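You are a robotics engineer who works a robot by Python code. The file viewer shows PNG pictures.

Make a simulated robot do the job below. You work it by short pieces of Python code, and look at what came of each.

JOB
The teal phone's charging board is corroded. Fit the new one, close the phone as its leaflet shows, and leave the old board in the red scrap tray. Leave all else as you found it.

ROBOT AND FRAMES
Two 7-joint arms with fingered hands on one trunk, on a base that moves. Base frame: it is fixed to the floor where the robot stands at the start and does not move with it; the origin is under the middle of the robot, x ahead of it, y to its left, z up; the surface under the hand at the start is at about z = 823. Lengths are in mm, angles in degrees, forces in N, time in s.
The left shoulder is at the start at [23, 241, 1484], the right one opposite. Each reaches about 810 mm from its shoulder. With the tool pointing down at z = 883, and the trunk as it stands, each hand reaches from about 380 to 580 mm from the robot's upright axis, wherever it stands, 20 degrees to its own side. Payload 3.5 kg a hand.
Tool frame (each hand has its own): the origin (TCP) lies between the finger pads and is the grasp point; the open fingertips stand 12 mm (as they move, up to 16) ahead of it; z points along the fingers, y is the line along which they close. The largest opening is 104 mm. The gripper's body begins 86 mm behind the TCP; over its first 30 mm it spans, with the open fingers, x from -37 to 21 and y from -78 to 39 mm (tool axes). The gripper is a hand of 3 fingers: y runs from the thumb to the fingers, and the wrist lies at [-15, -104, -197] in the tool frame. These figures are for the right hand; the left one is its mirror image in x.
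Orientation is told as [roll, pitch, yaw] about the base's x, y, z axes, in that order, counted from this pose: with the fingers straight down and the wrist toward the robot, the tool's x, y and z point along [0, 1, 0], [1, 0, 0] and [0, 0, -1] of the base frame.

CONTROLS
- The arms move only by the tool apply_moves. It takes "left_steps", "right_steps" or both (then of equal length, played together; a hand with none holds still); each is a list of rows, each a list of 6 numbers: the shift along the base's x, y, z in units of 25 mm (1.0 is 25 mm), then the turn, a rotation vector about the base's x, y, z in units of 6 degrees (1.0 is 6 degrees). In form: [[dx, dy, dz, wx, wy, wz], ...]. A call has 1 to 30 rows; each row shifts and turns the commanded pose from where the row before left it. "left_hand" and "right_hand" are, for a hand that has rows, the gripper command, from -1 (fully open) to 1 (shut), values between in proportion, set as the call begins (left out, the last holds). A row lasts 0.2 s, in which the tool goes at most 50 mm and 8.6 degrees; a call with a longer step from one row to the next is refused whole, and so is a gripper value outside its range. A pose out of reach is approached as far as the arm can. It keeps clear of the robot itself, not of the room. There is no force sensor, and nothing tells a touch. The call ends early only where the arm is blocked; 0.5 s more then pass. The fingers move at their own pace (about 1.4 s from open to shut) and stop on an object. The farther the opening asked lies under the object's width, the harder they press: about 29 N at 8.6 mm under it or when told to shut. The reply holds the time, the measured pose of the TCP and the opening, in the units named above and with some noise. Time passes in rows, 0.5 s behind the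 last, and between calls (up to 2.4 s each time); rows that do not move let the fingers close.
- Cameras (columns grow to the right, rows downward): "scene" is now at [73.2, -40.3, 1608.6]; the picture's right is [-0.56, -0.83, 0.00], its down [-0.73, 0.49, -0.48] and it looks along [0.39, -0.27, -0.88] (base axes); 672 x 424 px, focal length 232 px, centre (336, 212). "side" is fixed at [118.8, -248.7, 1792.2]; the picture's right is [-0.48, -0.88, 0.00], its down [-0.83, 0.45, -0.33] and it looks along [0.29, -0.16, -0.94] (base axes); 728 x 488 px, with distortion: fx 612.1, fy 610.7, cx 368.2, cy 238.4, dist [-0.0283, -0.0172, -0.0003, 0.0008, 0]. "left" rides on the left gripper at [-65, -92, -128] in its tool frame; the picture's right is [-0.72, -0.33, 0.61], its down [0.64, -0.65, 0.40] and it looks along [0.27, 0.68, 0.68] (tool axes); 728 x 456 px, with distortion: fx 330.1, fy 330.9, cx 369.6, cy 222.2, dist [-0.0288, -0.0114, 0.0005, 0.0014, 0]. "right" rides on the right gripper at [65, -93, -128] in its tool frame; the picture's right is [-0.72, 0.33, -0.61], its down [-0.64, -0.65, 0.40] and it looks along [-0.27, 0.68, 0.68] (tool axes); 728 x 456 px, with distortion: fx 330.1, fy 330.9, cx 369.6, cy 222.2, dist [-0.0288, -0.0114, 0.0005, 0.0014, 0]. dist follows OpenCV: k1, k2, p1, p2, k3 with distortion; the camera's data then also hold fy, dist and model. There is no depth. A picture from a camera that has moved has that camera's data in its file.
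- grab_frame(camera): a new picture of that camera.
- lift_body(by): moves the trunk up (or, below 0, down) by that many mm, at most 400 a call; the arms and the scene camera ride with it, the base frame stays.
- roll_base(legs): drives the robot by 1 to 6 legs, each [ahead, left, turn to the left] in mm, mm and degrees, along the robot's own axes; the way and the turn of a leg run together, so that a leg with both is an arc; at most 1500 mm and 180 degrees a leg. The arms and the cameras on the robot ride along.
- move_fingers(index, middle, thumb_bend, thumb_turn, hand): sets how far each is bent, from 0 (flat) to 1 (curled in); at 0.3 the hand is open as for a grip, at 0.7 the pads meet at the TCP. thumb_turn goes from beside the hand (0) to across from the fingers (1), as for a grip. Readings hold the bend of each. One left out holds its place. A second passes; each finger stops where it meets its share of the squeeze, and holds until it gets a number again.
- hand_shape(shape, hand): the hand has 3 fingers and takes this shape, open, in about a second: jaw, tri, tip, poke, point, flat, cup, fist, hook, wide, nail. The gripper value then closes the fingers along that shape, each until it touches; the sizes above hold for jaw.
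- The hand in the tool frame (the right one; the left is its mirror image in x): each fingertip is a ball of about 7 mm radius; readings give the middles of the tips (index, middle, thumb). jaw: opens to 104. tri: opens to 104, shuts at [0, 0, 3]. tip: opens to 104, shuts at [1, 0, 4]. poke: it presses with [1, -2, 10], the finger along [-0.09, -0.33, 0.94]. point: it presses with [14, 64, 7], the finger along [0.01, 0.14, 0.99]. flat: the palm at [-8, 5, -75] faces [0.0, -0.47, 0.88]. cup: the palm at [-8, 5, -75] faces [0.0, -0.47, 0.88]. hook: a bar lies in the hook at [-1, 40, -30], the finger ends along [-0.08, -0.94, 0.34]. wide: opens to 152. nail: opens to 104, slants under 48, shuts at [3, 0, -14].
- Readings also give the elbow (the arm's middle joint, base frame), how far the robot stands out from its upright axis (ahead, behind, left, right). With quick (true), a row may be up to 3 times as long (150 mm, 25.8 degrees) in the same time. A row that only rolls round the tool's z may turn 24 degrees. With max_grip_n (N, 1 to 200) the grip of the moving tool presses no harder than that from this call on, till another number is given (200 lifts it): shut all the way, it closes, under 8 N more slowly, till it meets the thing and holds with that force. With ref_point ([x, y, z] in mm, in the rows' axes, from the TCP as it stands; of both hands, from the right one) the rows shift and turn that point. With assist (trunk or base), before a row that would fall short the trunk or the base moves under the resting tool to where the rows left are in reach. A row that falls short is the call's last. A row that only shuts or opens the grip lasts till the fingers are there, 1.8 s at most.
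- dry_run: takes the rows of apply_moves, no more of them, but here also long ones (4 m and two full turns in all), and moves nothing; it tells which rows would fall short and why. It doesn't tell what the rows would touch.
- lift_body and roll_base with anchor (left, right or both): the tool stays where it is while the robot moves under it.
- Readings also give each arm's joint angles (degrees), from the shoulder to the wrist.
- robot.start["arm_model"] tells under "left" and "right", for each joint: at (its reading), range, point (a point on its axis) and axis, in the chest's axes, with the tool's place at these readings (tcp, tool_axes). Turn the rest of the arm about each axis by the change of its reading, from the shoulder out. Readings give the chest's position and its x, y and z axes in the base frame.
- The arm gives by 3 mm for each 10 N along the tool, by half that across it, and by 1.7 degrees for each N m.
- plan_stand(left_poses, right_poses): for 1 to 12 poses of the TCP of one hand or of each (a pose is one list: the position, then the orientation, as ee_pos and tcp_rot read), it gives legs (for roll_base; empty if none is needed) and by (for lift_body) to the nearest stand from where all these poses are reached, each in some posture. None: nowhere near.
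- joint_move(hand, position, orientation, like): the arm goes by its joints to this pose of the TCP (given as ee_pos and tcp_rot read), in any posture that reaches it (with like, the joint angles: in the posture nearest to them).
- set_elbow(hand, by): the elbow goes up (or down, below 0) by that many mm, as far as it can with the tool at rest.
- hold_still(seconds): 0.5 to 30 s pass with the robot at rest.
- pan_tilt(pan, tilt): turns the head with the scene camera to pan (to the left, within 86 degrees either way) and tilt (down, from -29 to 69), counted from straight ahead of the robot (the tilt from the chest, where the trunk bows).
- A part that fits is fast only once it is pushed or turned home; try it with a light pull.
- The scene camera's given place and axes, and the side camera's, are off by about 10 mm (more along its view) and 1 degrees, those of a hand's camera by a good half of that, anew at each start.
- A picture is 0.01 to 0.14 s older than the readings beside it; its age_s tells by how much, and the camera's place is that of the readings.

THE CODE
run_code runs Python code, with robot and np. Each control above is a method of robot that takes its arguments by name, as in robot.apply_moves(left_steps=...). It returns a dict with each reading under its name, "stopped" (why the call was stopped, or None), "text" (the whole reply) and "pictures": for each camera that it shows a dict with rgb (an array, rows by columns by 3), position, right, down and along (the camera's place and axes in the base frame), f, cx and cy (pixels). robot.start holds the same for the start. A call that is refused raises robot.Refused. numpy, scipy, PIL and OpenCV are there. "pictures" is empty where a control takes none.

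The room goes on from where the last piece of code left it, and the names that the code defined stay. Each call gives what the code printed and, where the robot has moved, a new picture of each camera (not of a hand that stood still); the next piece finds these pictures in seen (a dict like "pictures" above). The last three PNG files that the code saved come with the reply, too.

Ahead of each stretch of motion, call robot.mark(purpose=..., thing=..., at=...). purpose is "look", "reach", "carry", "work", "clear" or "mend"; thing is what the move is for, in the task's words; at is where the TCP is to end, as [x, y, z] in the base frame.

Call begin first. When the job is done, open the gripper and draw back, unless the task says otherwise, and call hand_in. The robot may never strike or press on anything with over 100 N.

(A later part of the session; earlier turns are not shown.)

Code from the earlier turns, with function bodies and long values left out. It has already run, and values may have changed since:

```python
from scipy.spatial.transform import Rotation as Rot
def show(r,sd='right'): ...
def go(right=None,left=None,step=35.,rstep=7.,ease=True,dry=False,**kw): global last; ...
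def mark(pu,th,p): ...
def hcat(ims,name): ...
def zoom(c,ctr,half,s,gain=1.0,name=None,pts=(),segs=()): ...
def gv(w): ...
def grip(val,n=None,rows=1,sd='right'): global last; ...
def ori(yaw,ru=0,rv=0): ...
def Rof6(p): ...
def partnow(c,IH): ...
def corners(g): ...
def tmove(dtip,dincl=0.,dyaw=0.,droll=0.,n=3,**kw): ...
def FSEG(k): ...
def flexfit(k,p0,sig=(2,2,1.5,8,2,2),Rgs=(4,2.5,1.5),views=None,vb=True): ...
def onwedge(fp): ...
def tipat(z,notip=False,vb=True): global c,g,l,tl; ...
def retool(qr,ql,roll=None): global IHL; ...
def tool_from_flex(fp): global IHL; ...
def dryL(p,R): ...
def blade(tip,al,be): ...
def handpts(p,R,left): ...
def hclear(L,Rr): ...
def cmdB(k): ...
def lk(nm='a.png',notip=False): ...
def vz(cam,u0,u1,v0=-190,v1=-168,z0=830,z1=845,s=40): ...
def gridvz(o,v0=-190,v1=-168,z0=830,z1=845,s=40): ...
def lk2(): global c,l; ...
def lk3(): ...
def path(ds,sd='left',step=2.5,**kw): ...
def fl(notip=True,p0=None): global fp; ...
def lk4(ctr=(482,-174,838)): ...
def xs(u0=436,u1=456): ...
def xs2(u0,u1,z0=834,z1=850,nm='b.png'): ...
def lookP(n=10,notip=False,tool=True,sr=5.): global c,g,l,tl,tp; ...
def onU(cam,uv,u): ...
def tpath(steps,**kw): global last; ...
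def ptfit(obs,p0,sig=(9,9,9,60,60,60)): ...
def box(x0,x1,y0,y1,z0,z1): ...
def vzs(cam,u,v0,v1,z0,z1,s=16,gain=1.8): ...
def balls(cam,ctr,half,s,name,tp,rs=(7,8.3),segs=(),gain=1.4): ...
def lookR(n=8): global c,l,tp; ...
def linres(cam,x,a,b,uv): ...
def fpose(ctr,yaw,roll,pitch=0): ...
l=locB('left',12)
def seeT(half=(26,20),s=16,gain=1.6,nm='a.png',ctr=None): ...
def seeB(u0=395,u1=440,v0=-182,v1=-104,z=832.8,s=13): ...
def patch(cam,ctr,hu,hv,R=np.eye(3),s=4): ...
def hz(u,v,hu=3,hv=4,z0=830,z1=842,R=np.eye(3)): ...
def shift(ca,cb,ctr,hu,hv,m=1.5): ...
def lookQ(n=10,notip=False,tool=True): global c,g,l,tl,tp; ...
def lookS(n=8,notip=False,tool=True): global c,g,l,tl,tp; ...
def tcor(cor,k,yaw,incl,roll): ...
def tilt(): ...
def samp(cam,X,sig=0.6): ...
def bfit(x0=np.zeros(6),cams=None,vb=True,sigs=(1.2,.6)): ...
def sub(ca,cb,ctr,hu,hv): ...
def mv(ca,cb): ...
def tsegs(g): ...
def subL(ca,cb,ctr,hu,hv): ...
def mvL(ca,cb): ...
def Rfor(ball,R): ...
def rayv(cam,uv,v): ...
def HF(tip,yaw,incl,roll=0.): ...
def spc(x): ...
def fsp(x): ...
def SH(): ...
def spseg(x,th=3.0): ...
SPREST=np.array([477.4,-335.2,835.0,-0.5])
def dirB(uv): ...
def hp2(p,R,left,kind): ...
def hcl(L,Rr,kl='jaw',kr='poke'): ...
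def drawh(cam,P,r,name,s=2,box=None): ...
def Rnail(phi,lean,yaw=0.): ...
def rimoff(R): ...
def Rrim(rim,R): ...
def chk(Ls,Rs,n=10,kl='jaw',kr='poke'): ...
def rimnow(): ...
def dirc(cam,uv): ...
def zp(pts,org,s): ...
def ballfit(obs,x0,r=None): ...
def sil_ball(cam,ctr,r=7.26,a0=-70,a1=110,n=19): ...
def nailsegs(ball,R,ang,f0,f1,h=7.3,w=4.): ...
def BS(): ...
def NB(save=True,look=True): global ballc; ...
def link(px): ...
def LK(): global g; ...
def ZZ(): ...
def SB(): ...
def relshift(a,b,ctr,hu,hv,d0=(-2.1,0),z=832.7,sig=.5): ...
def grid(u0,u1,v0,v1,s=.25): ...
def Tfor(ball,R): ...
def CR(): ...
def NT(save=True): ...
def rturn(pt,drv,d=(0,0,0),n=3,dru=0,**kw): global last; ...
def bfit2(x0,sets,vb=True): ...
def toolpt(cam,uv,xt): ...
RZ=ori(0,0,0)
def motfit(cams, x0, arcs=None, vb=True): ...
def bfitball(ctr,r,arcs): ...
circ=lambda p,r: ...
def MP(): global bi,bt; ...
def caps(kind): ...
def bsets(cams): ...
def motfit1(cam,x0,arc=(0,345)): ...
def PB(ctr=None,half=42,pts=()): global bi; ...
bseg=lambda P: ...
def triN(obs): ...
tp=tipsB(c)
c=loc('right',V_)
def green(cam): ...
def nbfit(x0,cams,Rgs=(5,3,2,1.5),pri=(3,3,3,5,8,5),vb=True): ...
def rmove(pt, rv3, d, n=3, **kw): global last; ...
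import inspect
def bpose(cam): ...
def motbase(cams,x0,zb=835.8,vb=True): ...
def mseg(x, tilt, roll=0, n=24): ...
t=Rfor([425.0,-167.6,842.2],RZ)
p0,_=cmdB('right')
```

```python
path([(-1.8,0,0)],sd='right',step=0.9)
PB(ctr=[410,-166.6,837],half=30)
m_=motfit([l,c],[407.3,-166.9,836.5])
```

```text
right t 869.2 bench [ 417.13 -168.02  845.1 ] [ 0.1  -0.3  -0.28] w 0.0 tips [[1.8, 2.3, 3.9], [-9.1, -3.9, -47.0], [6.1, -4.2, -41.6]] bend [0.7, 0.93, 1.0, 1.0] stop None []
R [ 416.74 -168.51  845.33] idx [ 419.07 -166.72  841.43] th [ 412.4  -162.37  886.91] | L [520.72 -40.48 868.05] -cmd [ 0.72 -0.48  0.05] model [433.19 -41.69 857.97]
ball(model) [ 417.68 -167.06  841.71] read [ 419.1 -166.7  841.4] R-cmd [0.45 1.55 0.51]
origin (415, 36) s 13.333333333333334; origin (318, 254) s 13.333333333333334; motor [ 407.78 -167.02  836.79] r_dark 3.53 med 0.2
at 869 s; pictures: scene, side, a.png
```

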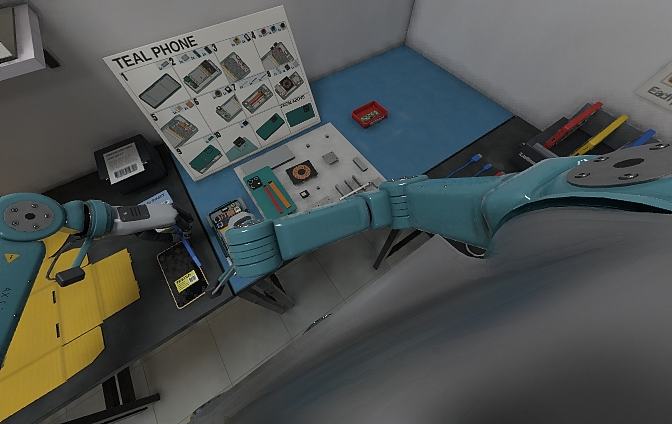

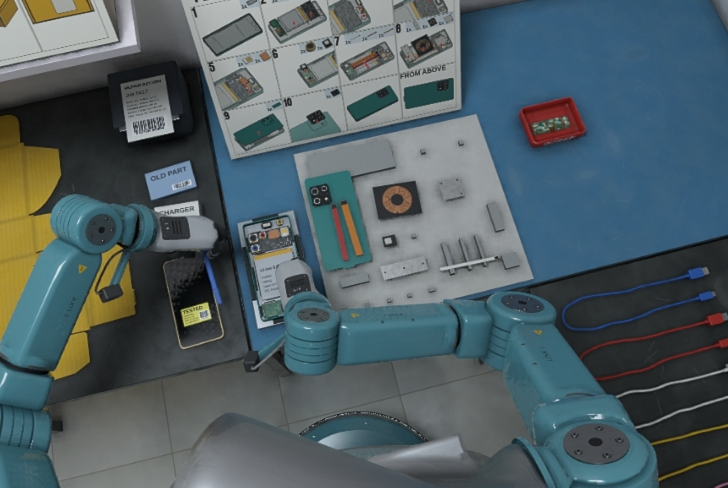

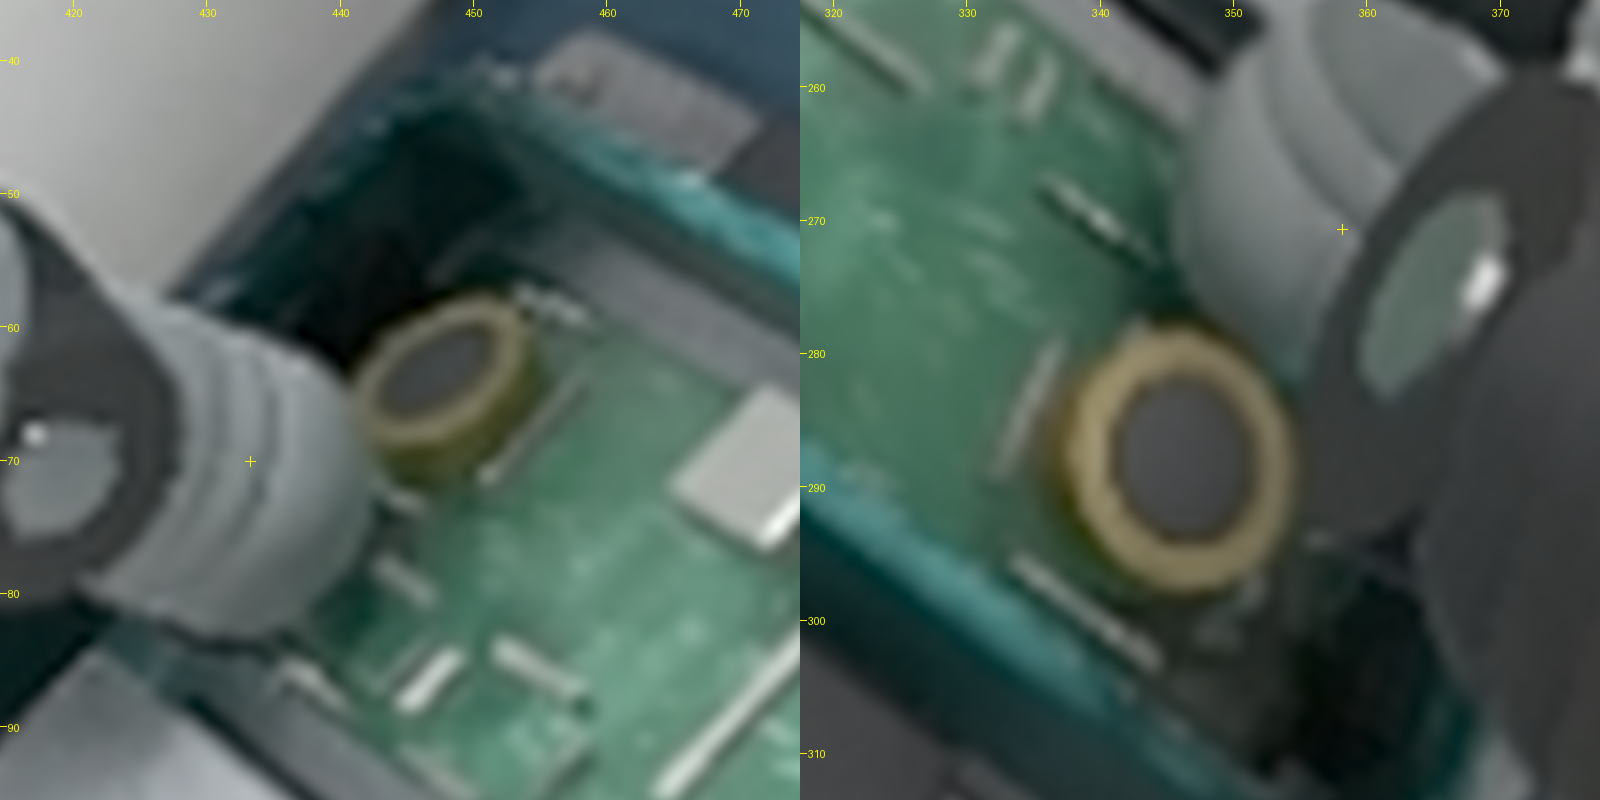

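```python
path([(0,0,1.3),(-0.7,0,0)],sd='right',step=0.7)
PB(ctr=[410,-166.6,837],half=30)
m_=motfit([l,c],[407.3,-166.9,836.5])
```

```text
right t 870.0 bench [ 417.03 -169.18  845.3 ] [ 0.1  -0.2  -0.28] w 0.0 tips [[2.3, -0.4, 3.1], [-9.1, -3.9, -47.0], [6.1, -4.2, -41.6]] bend [0.71, 0.93, 1.0, 1.0] stop None []
R [ 416.49 -169.65  846.25] idx [ 416.11 -167.35  843.15] th [ 412.2  -163.49  887.83] | L [520.63 -40.58 868.16] -cmd [ 0.63 -0.58  0.16] model [433.11 -41.78 858.07]
ball(model) [ 417.41 -168.2   842.63] read [ 416.1 -167.4  843.1] R-cmd [0.9  0.41 0.13]
origin (415, 36) s 13.333333333333334; origin (315, 253) s 13.333333333333334; motor [ 407.34 -167.04  835.99] r_dark 3.49 med 0.09
at 870 s; pictures: scene, side, a.png
```

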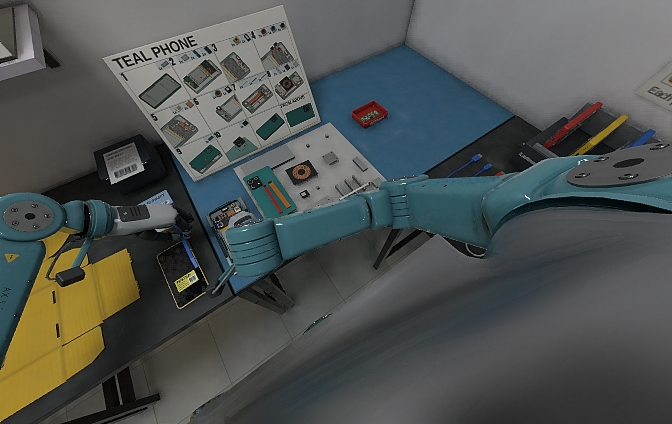

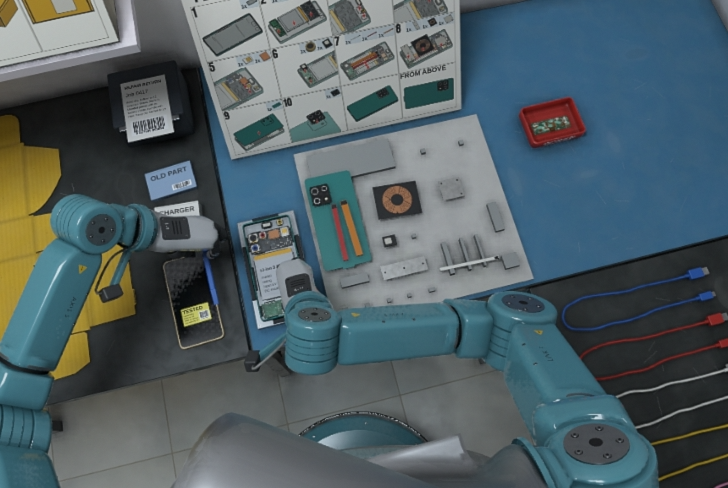

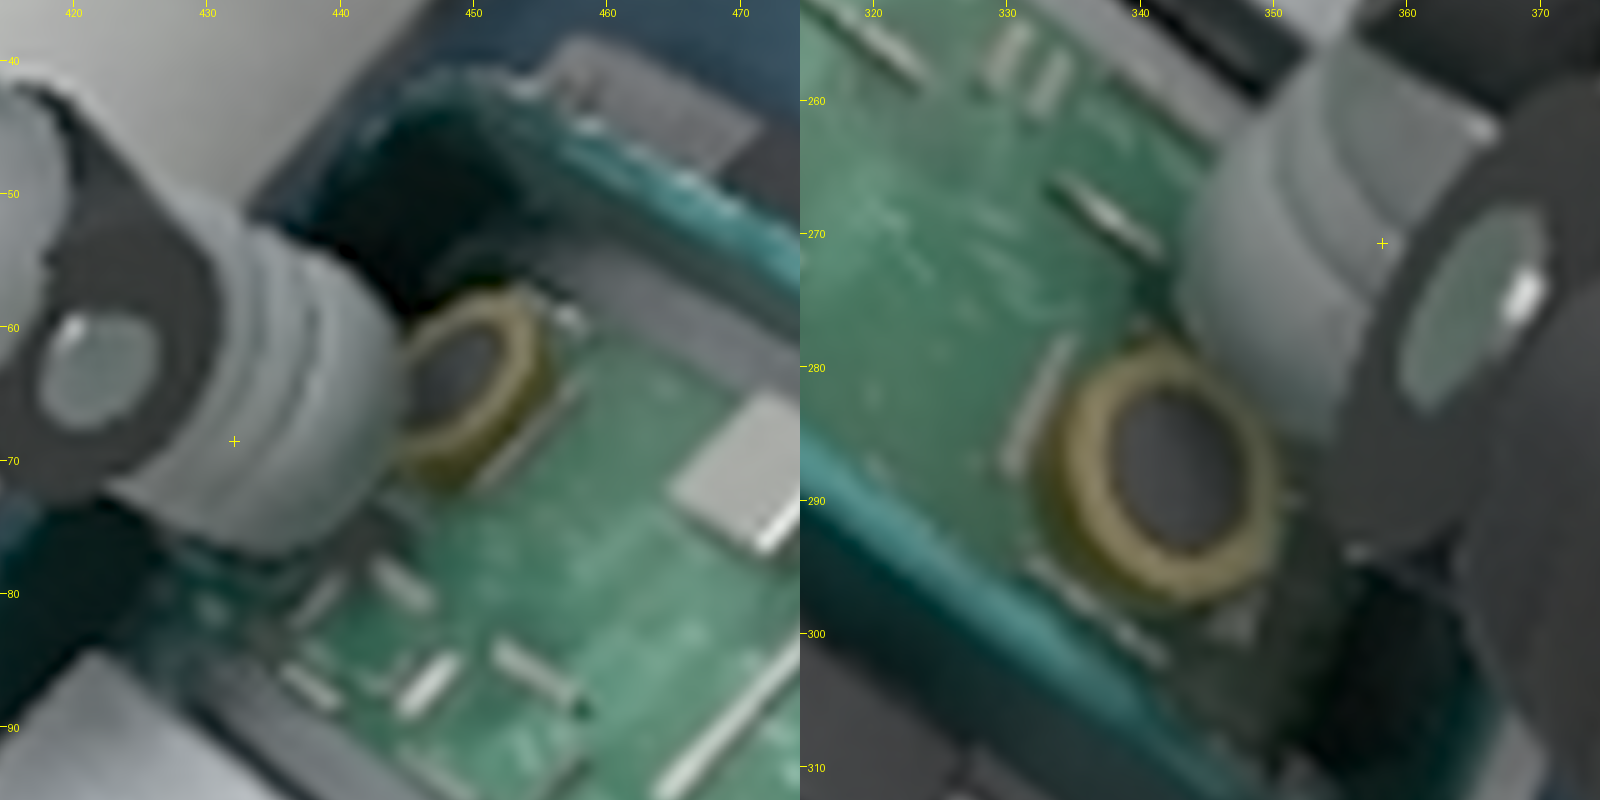

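```python
t=Rfor([408.8,-167.9,839.2],RZ)
mark('work','vibration motor',t[0])
go(right=[Rfor([415,-168.2,845.5],RZ),Rfor([408.8,-167.9,845],RZ),t],step=2.8,ease=False)
PB(ctr=[408,-166.6,837],half=30)
```

```text
right t 871.7 bench [ 408.43 -166.8   845.8 ] [ 0.3  -0.5  -0.18] w 0.0 tips [[2.0, -1.4, 1.7], [-9.1, -3.9, -47.0], [6.1, -4.2, -41.6]] bend [0.71, 0.93, 1.0, 1.0] stop None []
R [ 407.93 -167.18  846.11] idx [ 406.56 -165.17  844.4 ] th [ 403.44 -161.19  887.69] | L [520.43 -40.39 868.1 ] -cmd [ 0.43 -0.39  0.1 ] model [432.91 -41.62 858.  ]
ball(model) [ 408.88 -165.71  842.5 ] read [ 406.6 -165.2  844.4] R-cmd [0.04 2.18 3.29]
origin (417, 34) s 13.333333333333334; origin (323, 246) s 13.333333333333334;
at 872 s; pictures: scene, right, side, a.png
```

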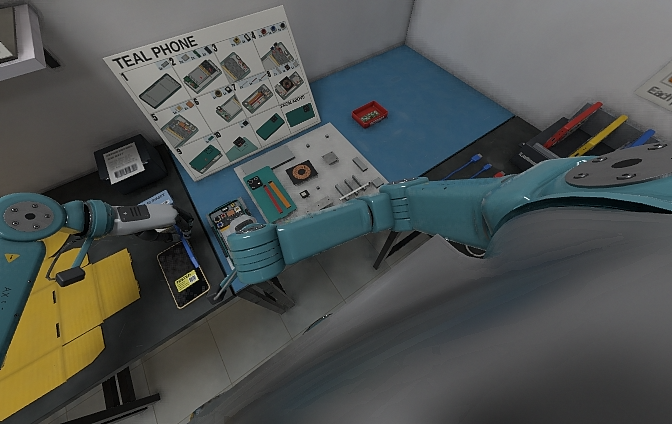

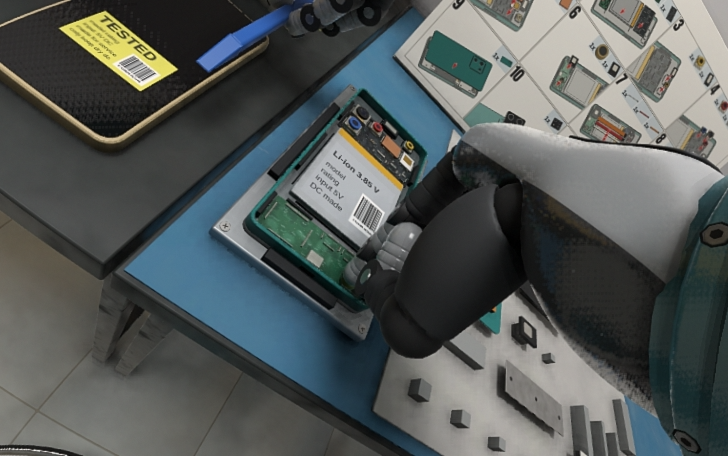

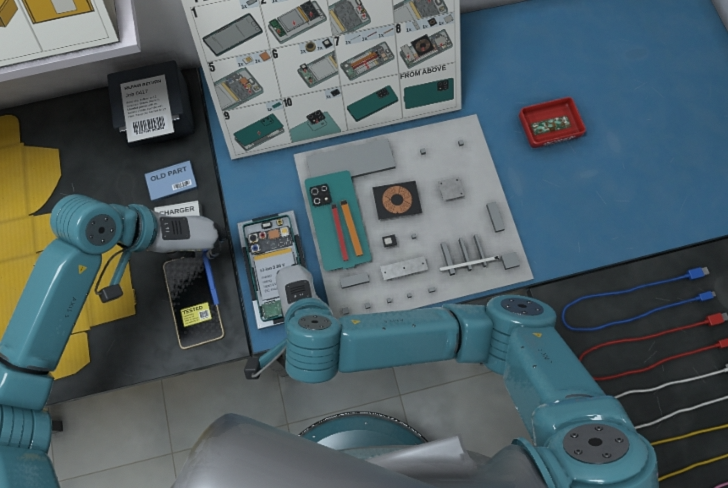

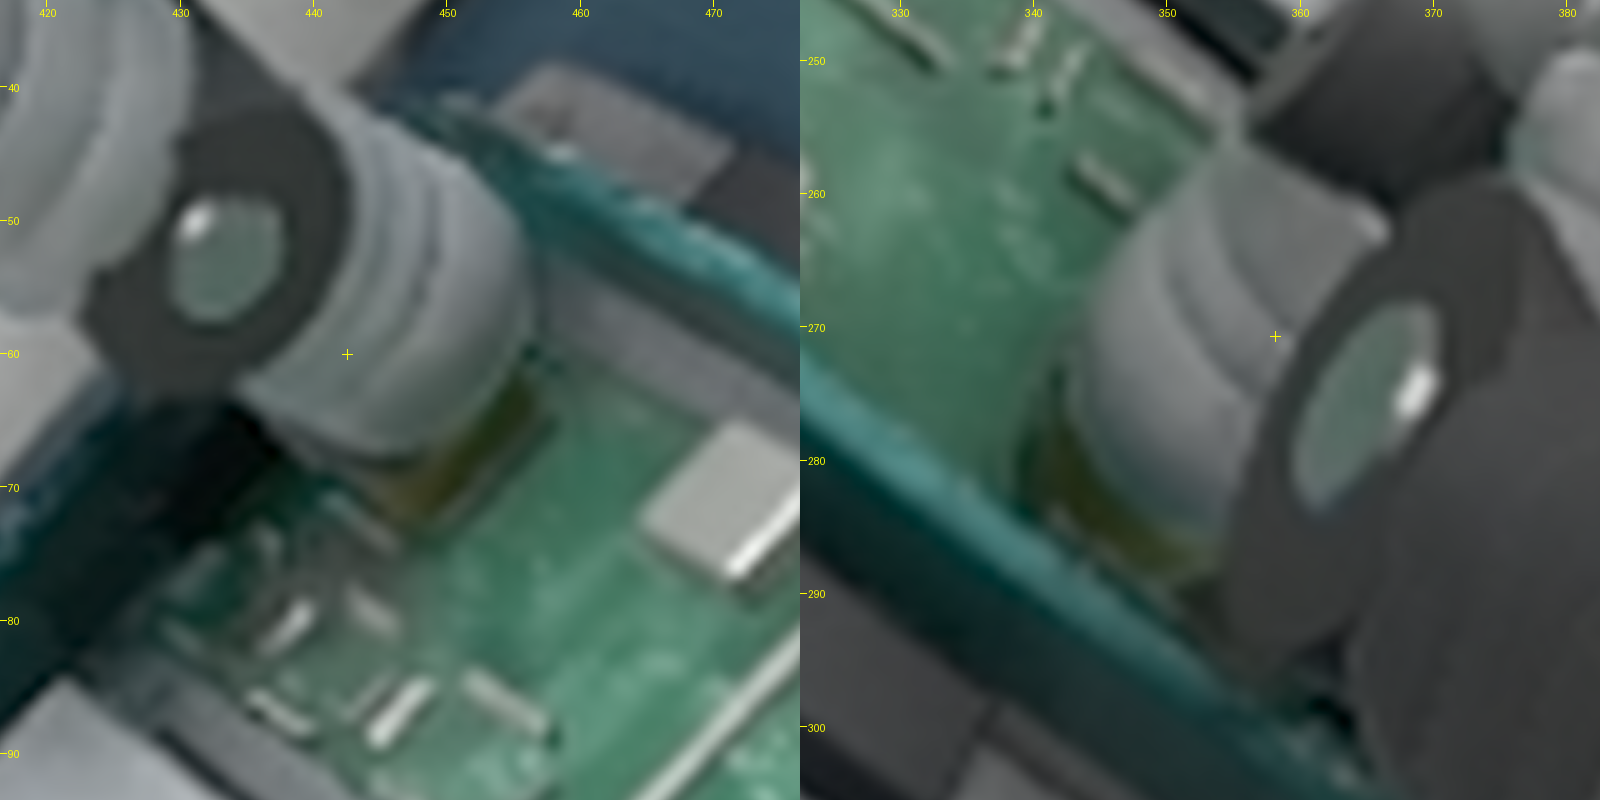

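```python
print(SPREST); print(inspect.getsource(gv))
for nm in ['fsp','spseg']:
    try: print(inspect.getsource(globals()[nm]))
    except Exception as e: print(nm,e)
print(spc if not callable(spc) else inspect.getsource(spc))
mark('reach','speaker',[477.4,-337.7,862])
p0,_=cmdB('right')
go(right=[(p0+[1,0,14],RZ),([450,-260,872],RZ),([477.4,-337.7,866],RZ)],step=35)
r=robot.hand_shape(shape='nail',hand='right'); last=r; show(r,'right')
lookS(tool=False)
m_=motfit1(l,[407.3,-167,836.1])
hcat([zoom(l,[410,-150,835],(50,40),8,gain=1.6),zoom(c,[477.4,-335.2,834],(50,40),8,gain=1.6)],'a.png')
```

```text
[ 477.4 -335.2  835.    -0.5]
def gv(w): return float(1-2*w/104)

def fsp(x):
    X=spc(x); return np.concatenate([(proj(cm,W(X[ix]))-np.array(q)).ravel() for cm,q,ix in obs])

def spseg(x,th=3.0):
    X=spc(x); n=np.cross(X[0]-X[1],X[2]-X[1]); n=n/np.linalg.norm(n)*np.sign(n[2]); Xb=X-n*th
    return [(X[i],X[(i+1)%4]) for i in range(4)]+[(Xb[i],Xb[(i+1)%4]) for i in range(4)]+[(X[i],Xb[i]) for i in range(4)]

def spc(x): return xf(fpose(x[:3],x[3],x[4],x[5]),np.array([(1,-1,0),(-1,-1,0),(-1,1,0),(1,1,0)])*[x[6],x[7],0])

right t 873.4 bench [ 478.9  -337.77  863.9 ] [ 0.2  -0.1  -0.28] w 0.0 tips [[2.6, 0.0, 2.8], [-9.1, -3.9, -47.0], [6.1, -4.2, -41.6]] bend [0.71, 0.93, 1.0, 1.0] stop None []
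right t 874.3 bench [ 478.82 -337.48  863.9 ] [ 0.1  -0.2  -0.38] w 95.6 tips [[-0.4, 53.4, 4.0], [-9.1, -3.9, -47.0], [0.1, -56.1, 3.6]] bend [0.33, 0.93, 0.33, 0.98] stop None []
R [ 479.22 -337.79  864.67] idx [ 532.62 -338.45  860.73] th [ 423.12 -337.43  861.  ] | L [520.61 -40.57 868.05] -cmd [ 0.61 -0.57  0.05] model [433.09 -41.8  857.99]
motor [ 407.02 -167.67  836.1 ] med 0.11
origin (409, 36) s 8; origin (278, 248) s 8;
at 874 s; pictures: scene, right, side, a.png
```

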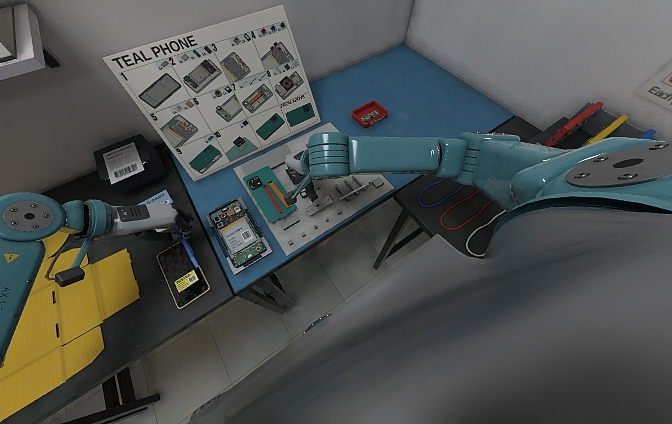

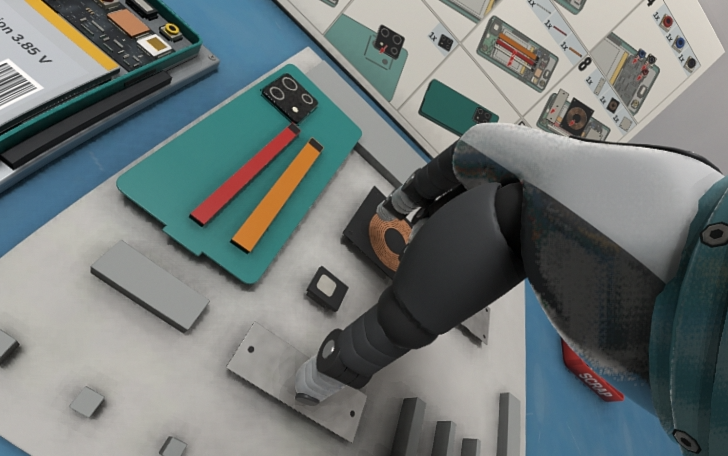

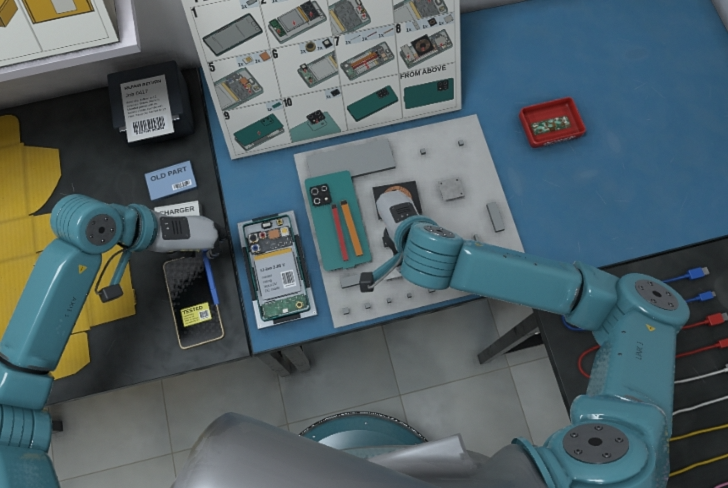

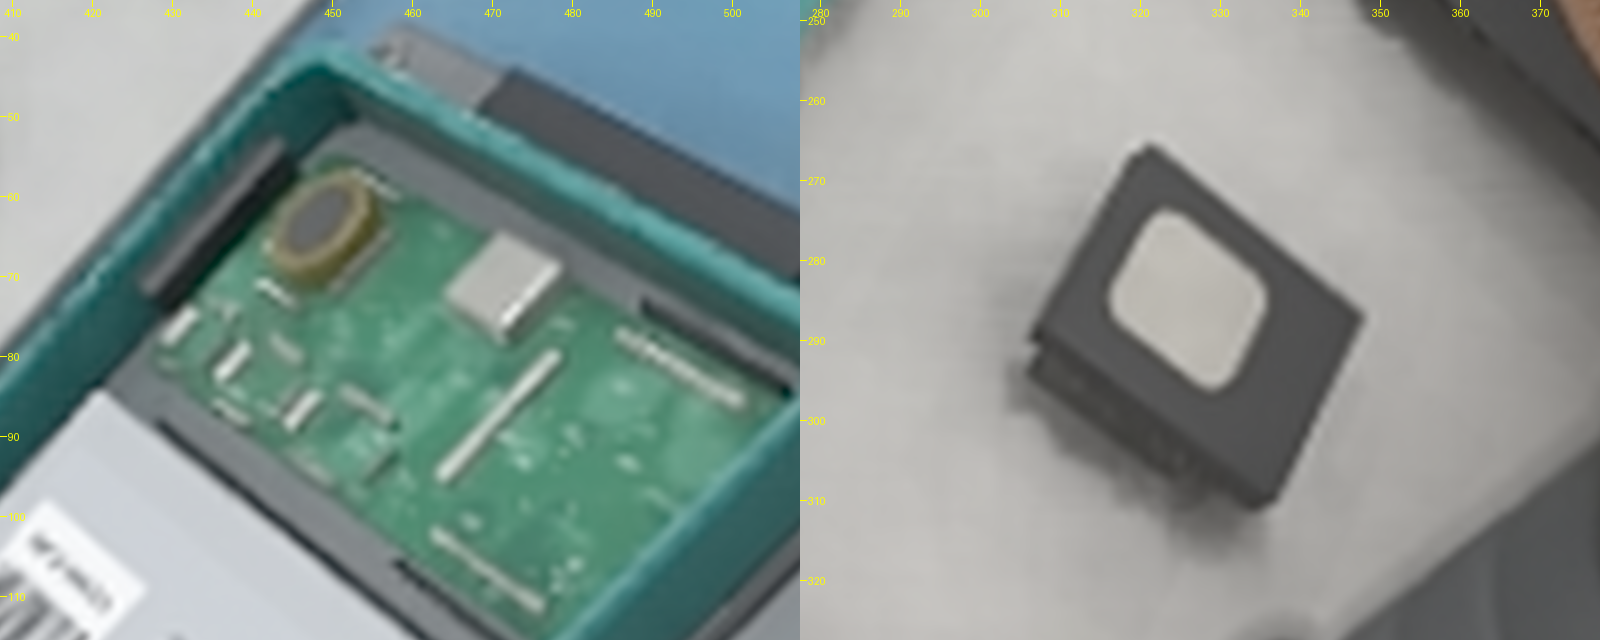

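```python
go(right=[([477.4,-337.7,852],RZ)],step=4,right_hand=gv(30),max_grip_n=20)
go(right=[([477.4,-337.7,835],RZ)],step=9)
lookS(tool=False)
sp=np.array([477.4,-335.2,835.,-0.5,0,0,8.8,10.9])
print(last['right'].keys() if 'right' in last else last.keys())
zoom(c,[477.4,-335.2,836],(60,50),8,gain=1.5,segs=spseg(sp,2.8),pts=[tp[0],tp[2]],name='a.png')
```

```text
right t 875.9 bench [ 477.22 -336.14  851.9 ] [ 0.1  -0.2  -0.38] w 33.7 tips [[1.8, 22.4, -13.5], [-9.0, -3.8, -46.5], [0.7, -25.1, -15.4]] bend [0.7, 0.93, 0.45, 1.0] stop None []
right t 877.0 bench [ 478.09 -335.5   835.  ] [ 0.1  -0.1  -0.38] w 30.5 tips [[1.8, 22.4, -13.5], [-9.0, -3.8, -46.5], [1.4, -23.0, -14.5]] bend [0.7, 0.93, 0.5, 1.0] stop None []
R [ 477.41 -337.5   835.71] idx [ 499.8  -335.81  849.25] th [ 454.4  -335.96  850.17] | L [520.62 -40.53 868.07] -cmd [ 0.62 -0.53  0.07] model [433.1  -41.76 858.  ]
dict_keys(['stopped', 'text', 'time_s', 'left_ee_pos', 'left_tcp_rot', 'left_width', 'left_shape', 'left_bend', 'left_fingertips', 'left_joint angles', 'left_elbow', 'right_ee_pos', 'right_tcp_rot', 'right_width', 'right_shape', 'right_bend', 'right_fingertips', 'right_joint angles', 'right_elbow', "right joints allow a turn about the tool's z of", 'trunk travel left (down, up)', 'robot x, y, heading', 'stands out', 'chest position', 'chest axes', 'head pan, tilt', 'pictures'])
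origin (301, 219) s 8;
at 877 s; pictures: scene, right, side, a.png
```

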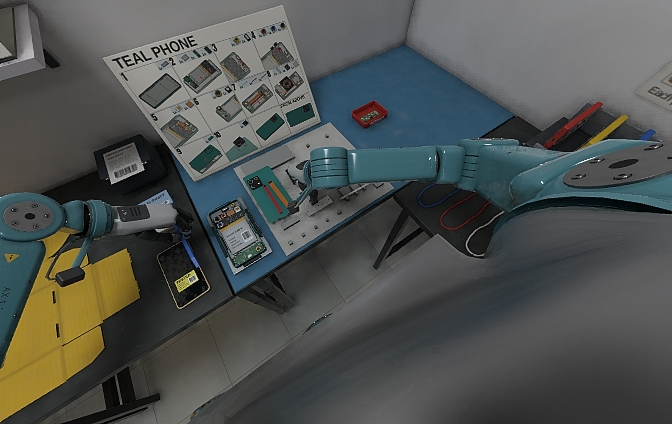

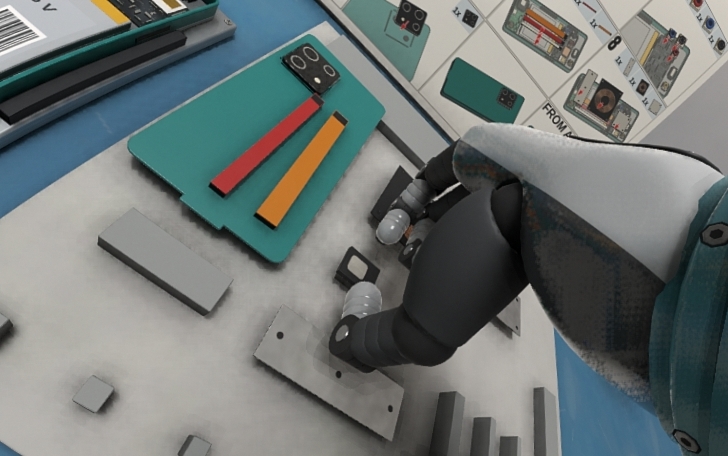

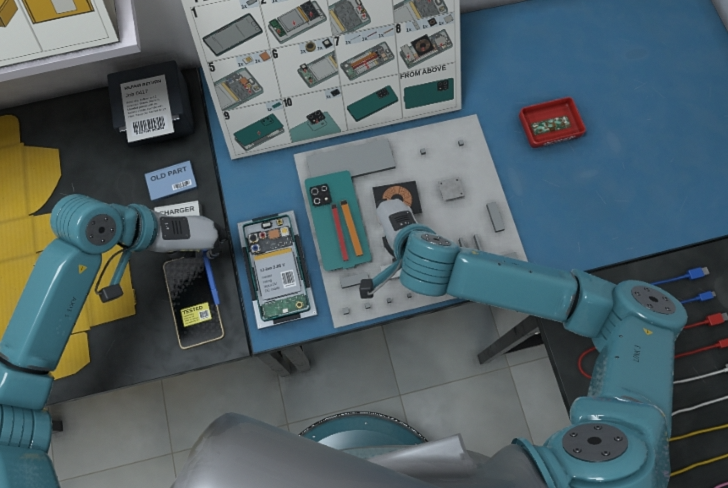

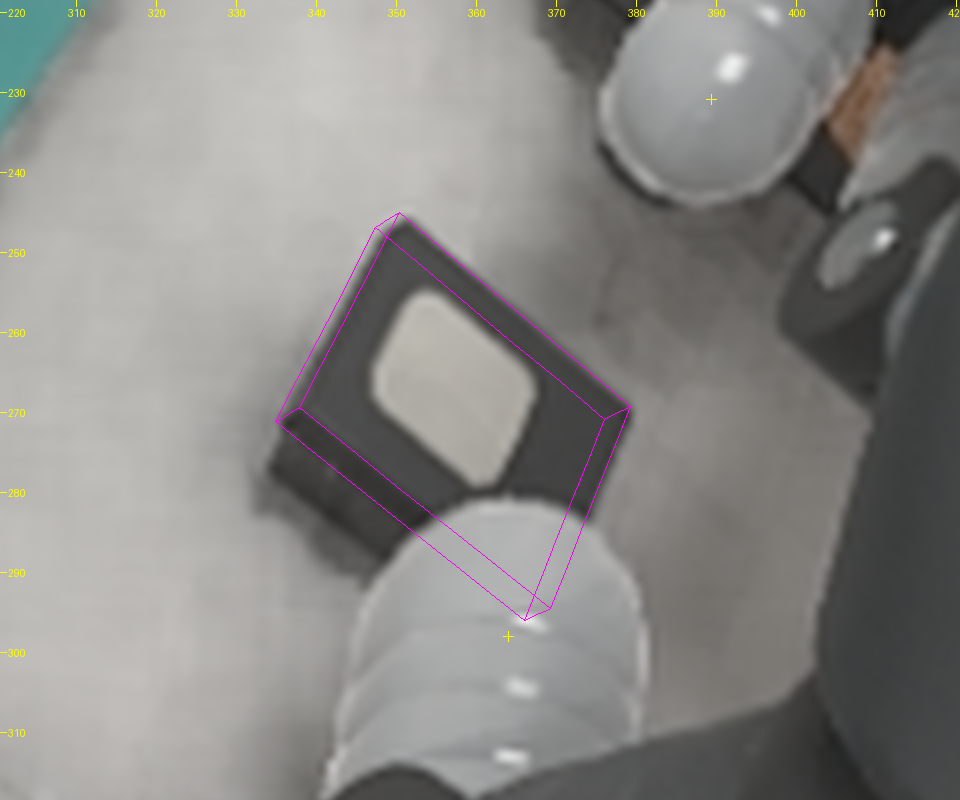

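```python
mark('reach','speaker',[477.4,-337.3,826.3])
path([(0.2,0.3,-9.3)],sd='right',step=4)
grip(1,5,rows=7)
lookS(tool=False)
zoom(c,[477.4,-335.2,836],(60,50),8,gain=1.5,segs=spseg(sp,2.8),pts=[tp[0],tp[2]],name='a.png')
```

```text
right t 877.8 bench [ 478.37 -336.15  825.3 ] [ 0.1  -0.2  -0.38] w 30.4 tips [[1.8, 22.4, -13.5], [-9.0, -3.8, -46.5], [1.4, -23.0, -14.5]] bend [0.7, 0.93, 0.5, 1.0] stop None []
right t 880.2 bench [ 478.12 -336.01  825.8 ] [ 0.1  -0.2  -0.38] w 12.3 tips [[3.2, 12.6, -13.2], [-8.0, -3.5, -57.0], [3.6, -15.6, -14.8]] bend [0.73, 0.99, 0.5, 1.0] stop None []
R [ 477.99 -335.75  826.61] idx [ 490.56 -332.6   839.85] th [ 462.36 -332.06  841.36] | L [520.53 -40.42 868.16] -cmd [ 0.53 -0.42  0.16] model [433.01 -41.64 858.08]
origin (314, 216) s 8;
at 880 s; pictures: scene, right, side, a.png
```

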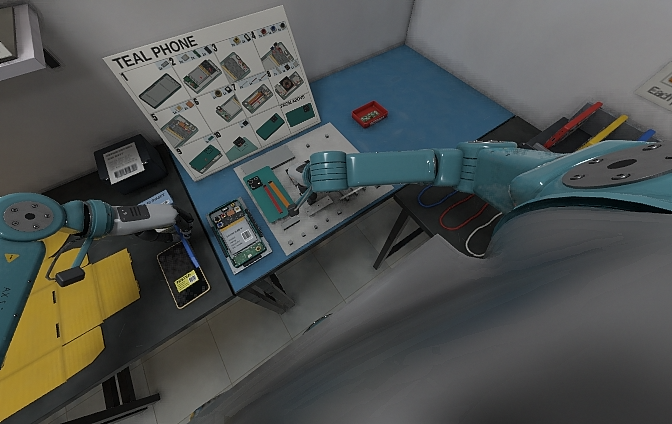

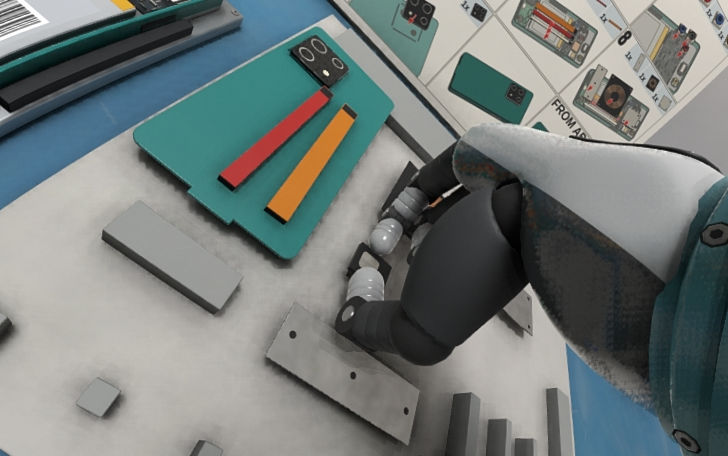

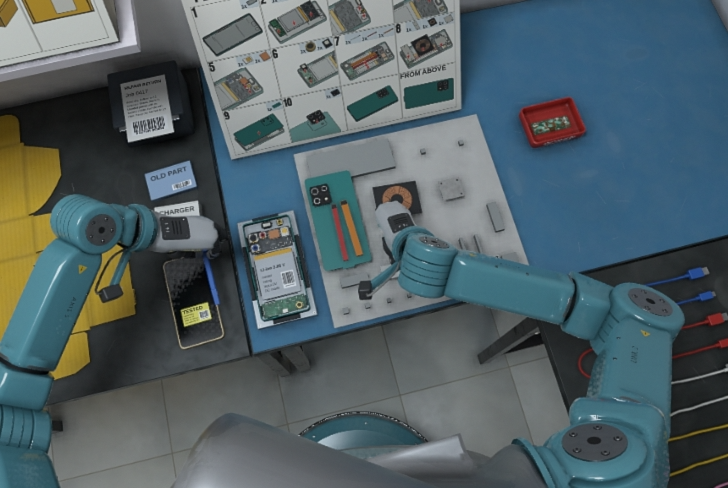

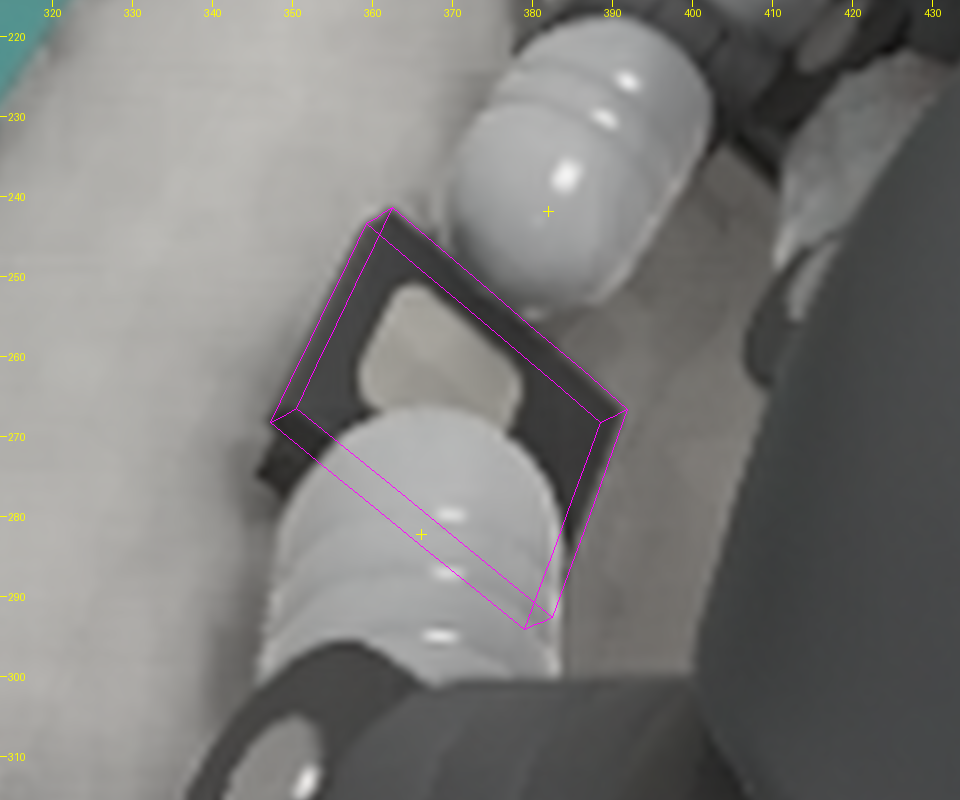

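```python
SPH=c['Rt'].T@(np.array([477.4,-335.2,835.])-c['tcp']); print(SPH)
R1=ori(1.3)
tg=np.array([411.3,-121.7,851.])-R1@SPH
chk([cmdB('left')]*2,[([440,-200,852],R1),(tg,R1)],5,kr='tip')
mark('carry','speaker',tg-[0,0,6])
p0,_=cmdB('right')
go(right=[(p0+[0,0,16],RZ)],step=8)
go(right=[([462,-290,852],RZ),([420,-150,852],R1),(tg,R1)],step=30)
lookS(tool=False)
sp=np.r_[c['tcp']+c['Rt']@SPH,0.8,0,0,8.8,10.9]; print(sp)
hcat([zoom(l,sp[:3]-[0,0,6],(45,45),9,gain=1.5,segs=spseg(sp,2.8)),zoom(c,sp[:3]-[0,0,6],(45,45),9,gain=1.5,segs=spseg(sp,2.8))],'a.png')
```

```text
[ 0.54 -0.57 -8.39]
Traceback (most recent call last):
  File "code725", line 4, in <module>
    chk([cmdB('left')]*2,[([440,-200,852],R1),(tg,R1)],5,kr='tip')
    ~~~^^^^^^^^^^^^^^^^^^^^^^^^^^^^^^^^^^^^^^^^^^^^^^^^^^^^^^^^^^^
  File "code565", line 9, in chk
    L=f(Ls[k],Ls[k+1]); R=f(Rs[k],Rs[k+1]); P,r=hp2(*R,False,kr); Q,q=hp2(*L,True,kl)
                          ~^^^^^^^^^^^^^^^
  File "code565", line 8, in <lambda>
    f=lambda A,Bq:(A[0]*(1-t)+Bq[0]*t,Slerp([0,1],Rot.from_matrix([A[1],Bq[1]]))(t).as_matrix())
                   ~~~~^^~~~~
TypeError: can't multiply sequence by non-int of type 'numpy.float64'
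at 880 s; pictures: none, as the robot has not moved
```

```python
chk([cmdB('left')]*2,[(np.array([440,-200,852.]),R1),(tg,R1)],5,kr='tip')
mark('carry','speaker',tg-[0,0,6])
p0,_=cmdB('right')
go(right=[(p0+[0,0,16],RZ)],step=8)
go(right=[([462,-290,852],RZ),([420,-150,852],R1),(tg,R1)],step=30)
lookS(tool=False)
sp=np.r_[c['tcp']+c['Rt']@SPH,0.8,0,0,8.8,10.9]; print(sp)
hcat([zoom(l,sp[:3]-[0,0,6],(45,45),9,gain=1.5,segs=spseg(sp,2.8)),zoom(c,sp[:3]-[0,0,6],(45,45),9,gain=1.5,segs=spseg(sp,2.8))],'a.png')
```

```text
[(102, 840, 856), (86, 838, 856), (72, 835, 856), (61, 833, 856), (54, 831, 856)]
right t 881.1 bench [ 476.92 -335.39  841.8 ] [ 0.1  -0.2  -0.38] w 12.0 tips [[3.2, 12.6, -13.2], [-8.0, -3.5, -57.0], [1.4, -15.8, -14.9]] bend [0.73, 1.0, 0.5, 1.0] stop None []
right t 883.3 bench [ 411.81 -118.95  841.8 ] [-0.2  -0.3   1.02] w 12.0 tips [[3.2, 12.6, -13.2], [-8.0, -3.5, -57.0], [1.4, -15.8, -14.9]] bend [0.73, 1.0, 0.5, 1.0] stop None []
R [ 412.51 -119.85  842.15] idx [ 425.01 -116.38  855.38] th [ 396.64 -118.66  856.98] | L [521.1  -40.44 868.27] -cmd [ 1.1  -0.44  0.27] model [433.58 -41.64 858.17]
[ 411.91 -119.29  850.53    0.8     0.      0.      8.8    10.9 ]
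origin (431, 41) s 9; origin (320, 225) s 9;
at 883 s; pictures: scene, right, side, a.png
```

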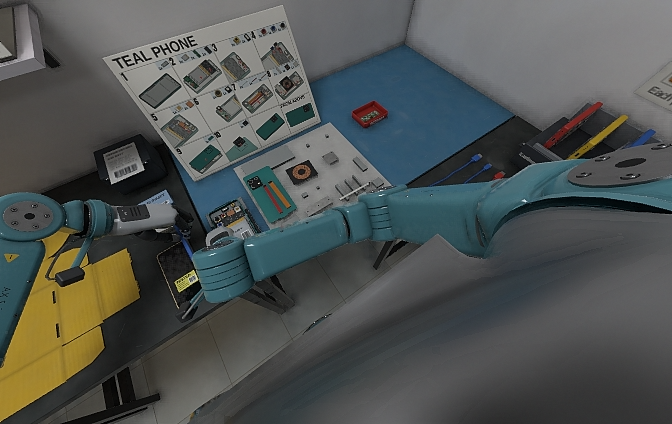

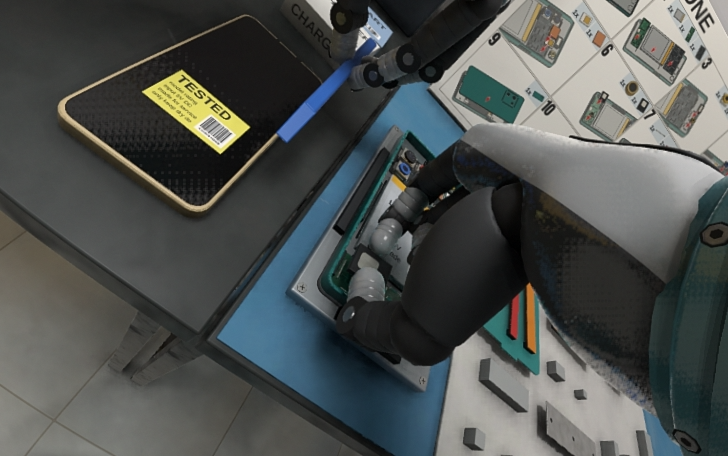

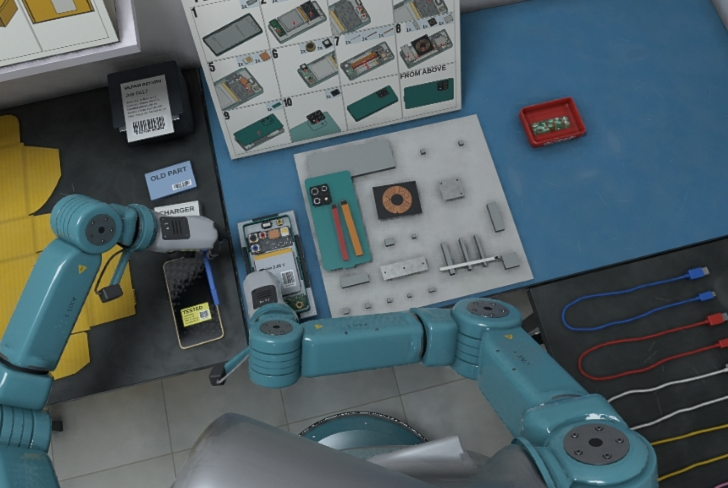

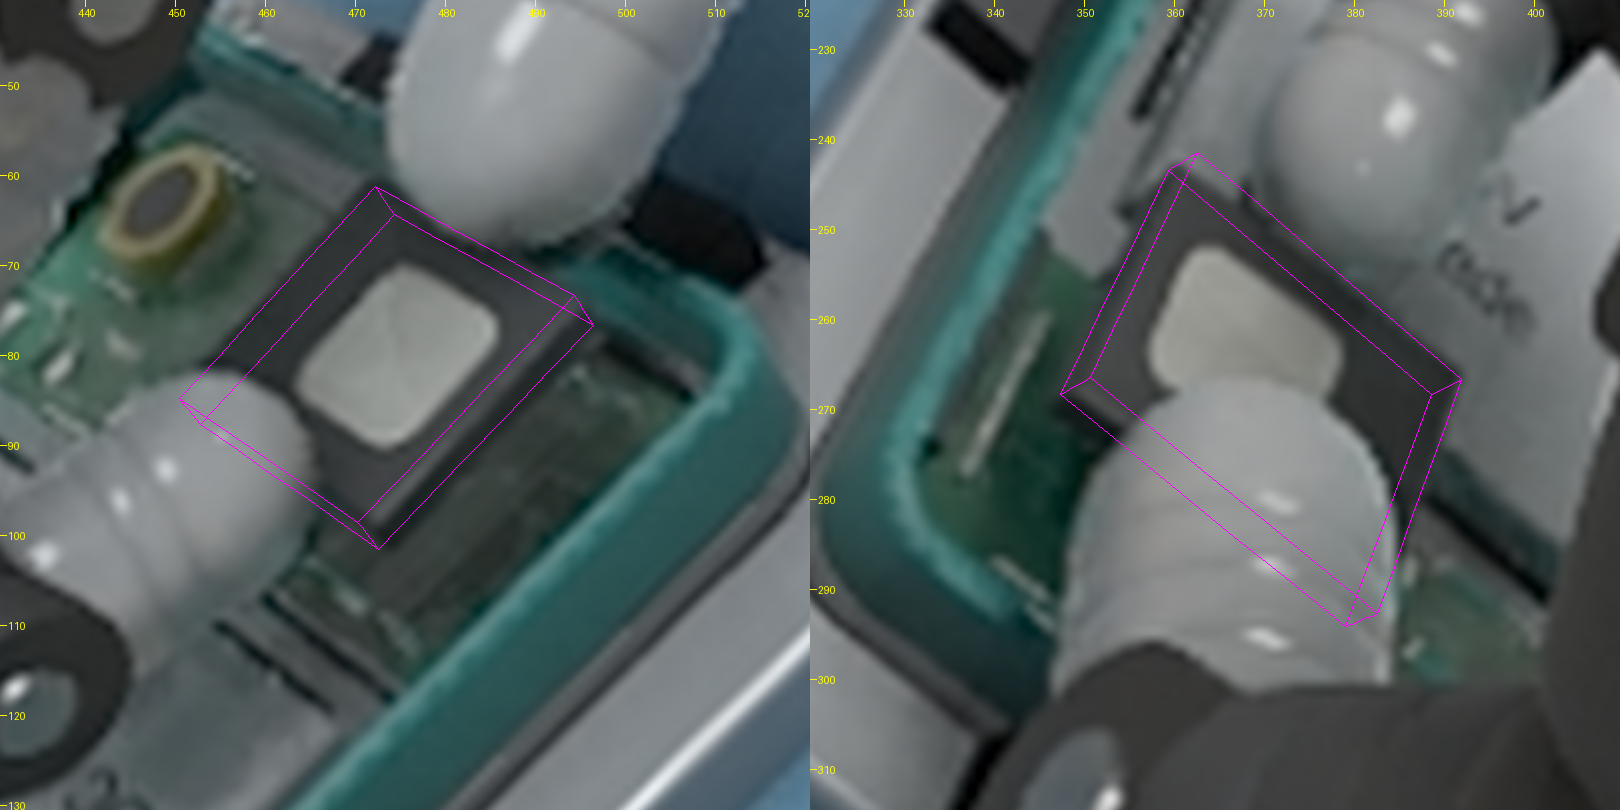

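```python
path([(0,-2.4,-3),(0,0,-3.8)],sd='right',step=3)
lookS(tool=False)
SPH=SPH+np.array([0,-0.6,0])
sp=np.r_[c['tcp']+c['Rt']@SPH,1.5,0,0,8.8,10.9]; print(sp)
hcat([zoom(l,sp[:3]-[0,0,3],(36,36),11,gain=1.8,segs=spseg(sp,2.8)[:4]),zoom(c,sp[:3]-[0,0,3],(36,36),11,gain=1.8,segs=spseg(sp,2.8)[:4])],'a.png')
```

```text
right t 884.3 bench [ 413.5  -122.22  835.1 ] [-0.2  -0.2   1.22] w 12.0 tips [[3.2, 12.6, -13.2], [-8.0, -3.5, -57.0], [1.4, -15.8, -14.9]] bend [0.73, 1.0, 0.5, 1.0] stop None []
R [ 412.41 -122.75  835.59] idx [ 424.89 -119.29  848.84] th [ 396.52 -121.59  850.42] | L [520.41 -40.69 867.93] -cmd [ 0.41 -0.69 -0.07] model [432.89 -41.88 857.85]
[ 411.19 -122.21  843.97    1.5     0.      0.      8.8    10.9 ]
origin (440, 52) s 11; origin (332, 233) s 11;
at 884 s; pictures: scene, right, side, a.png
```

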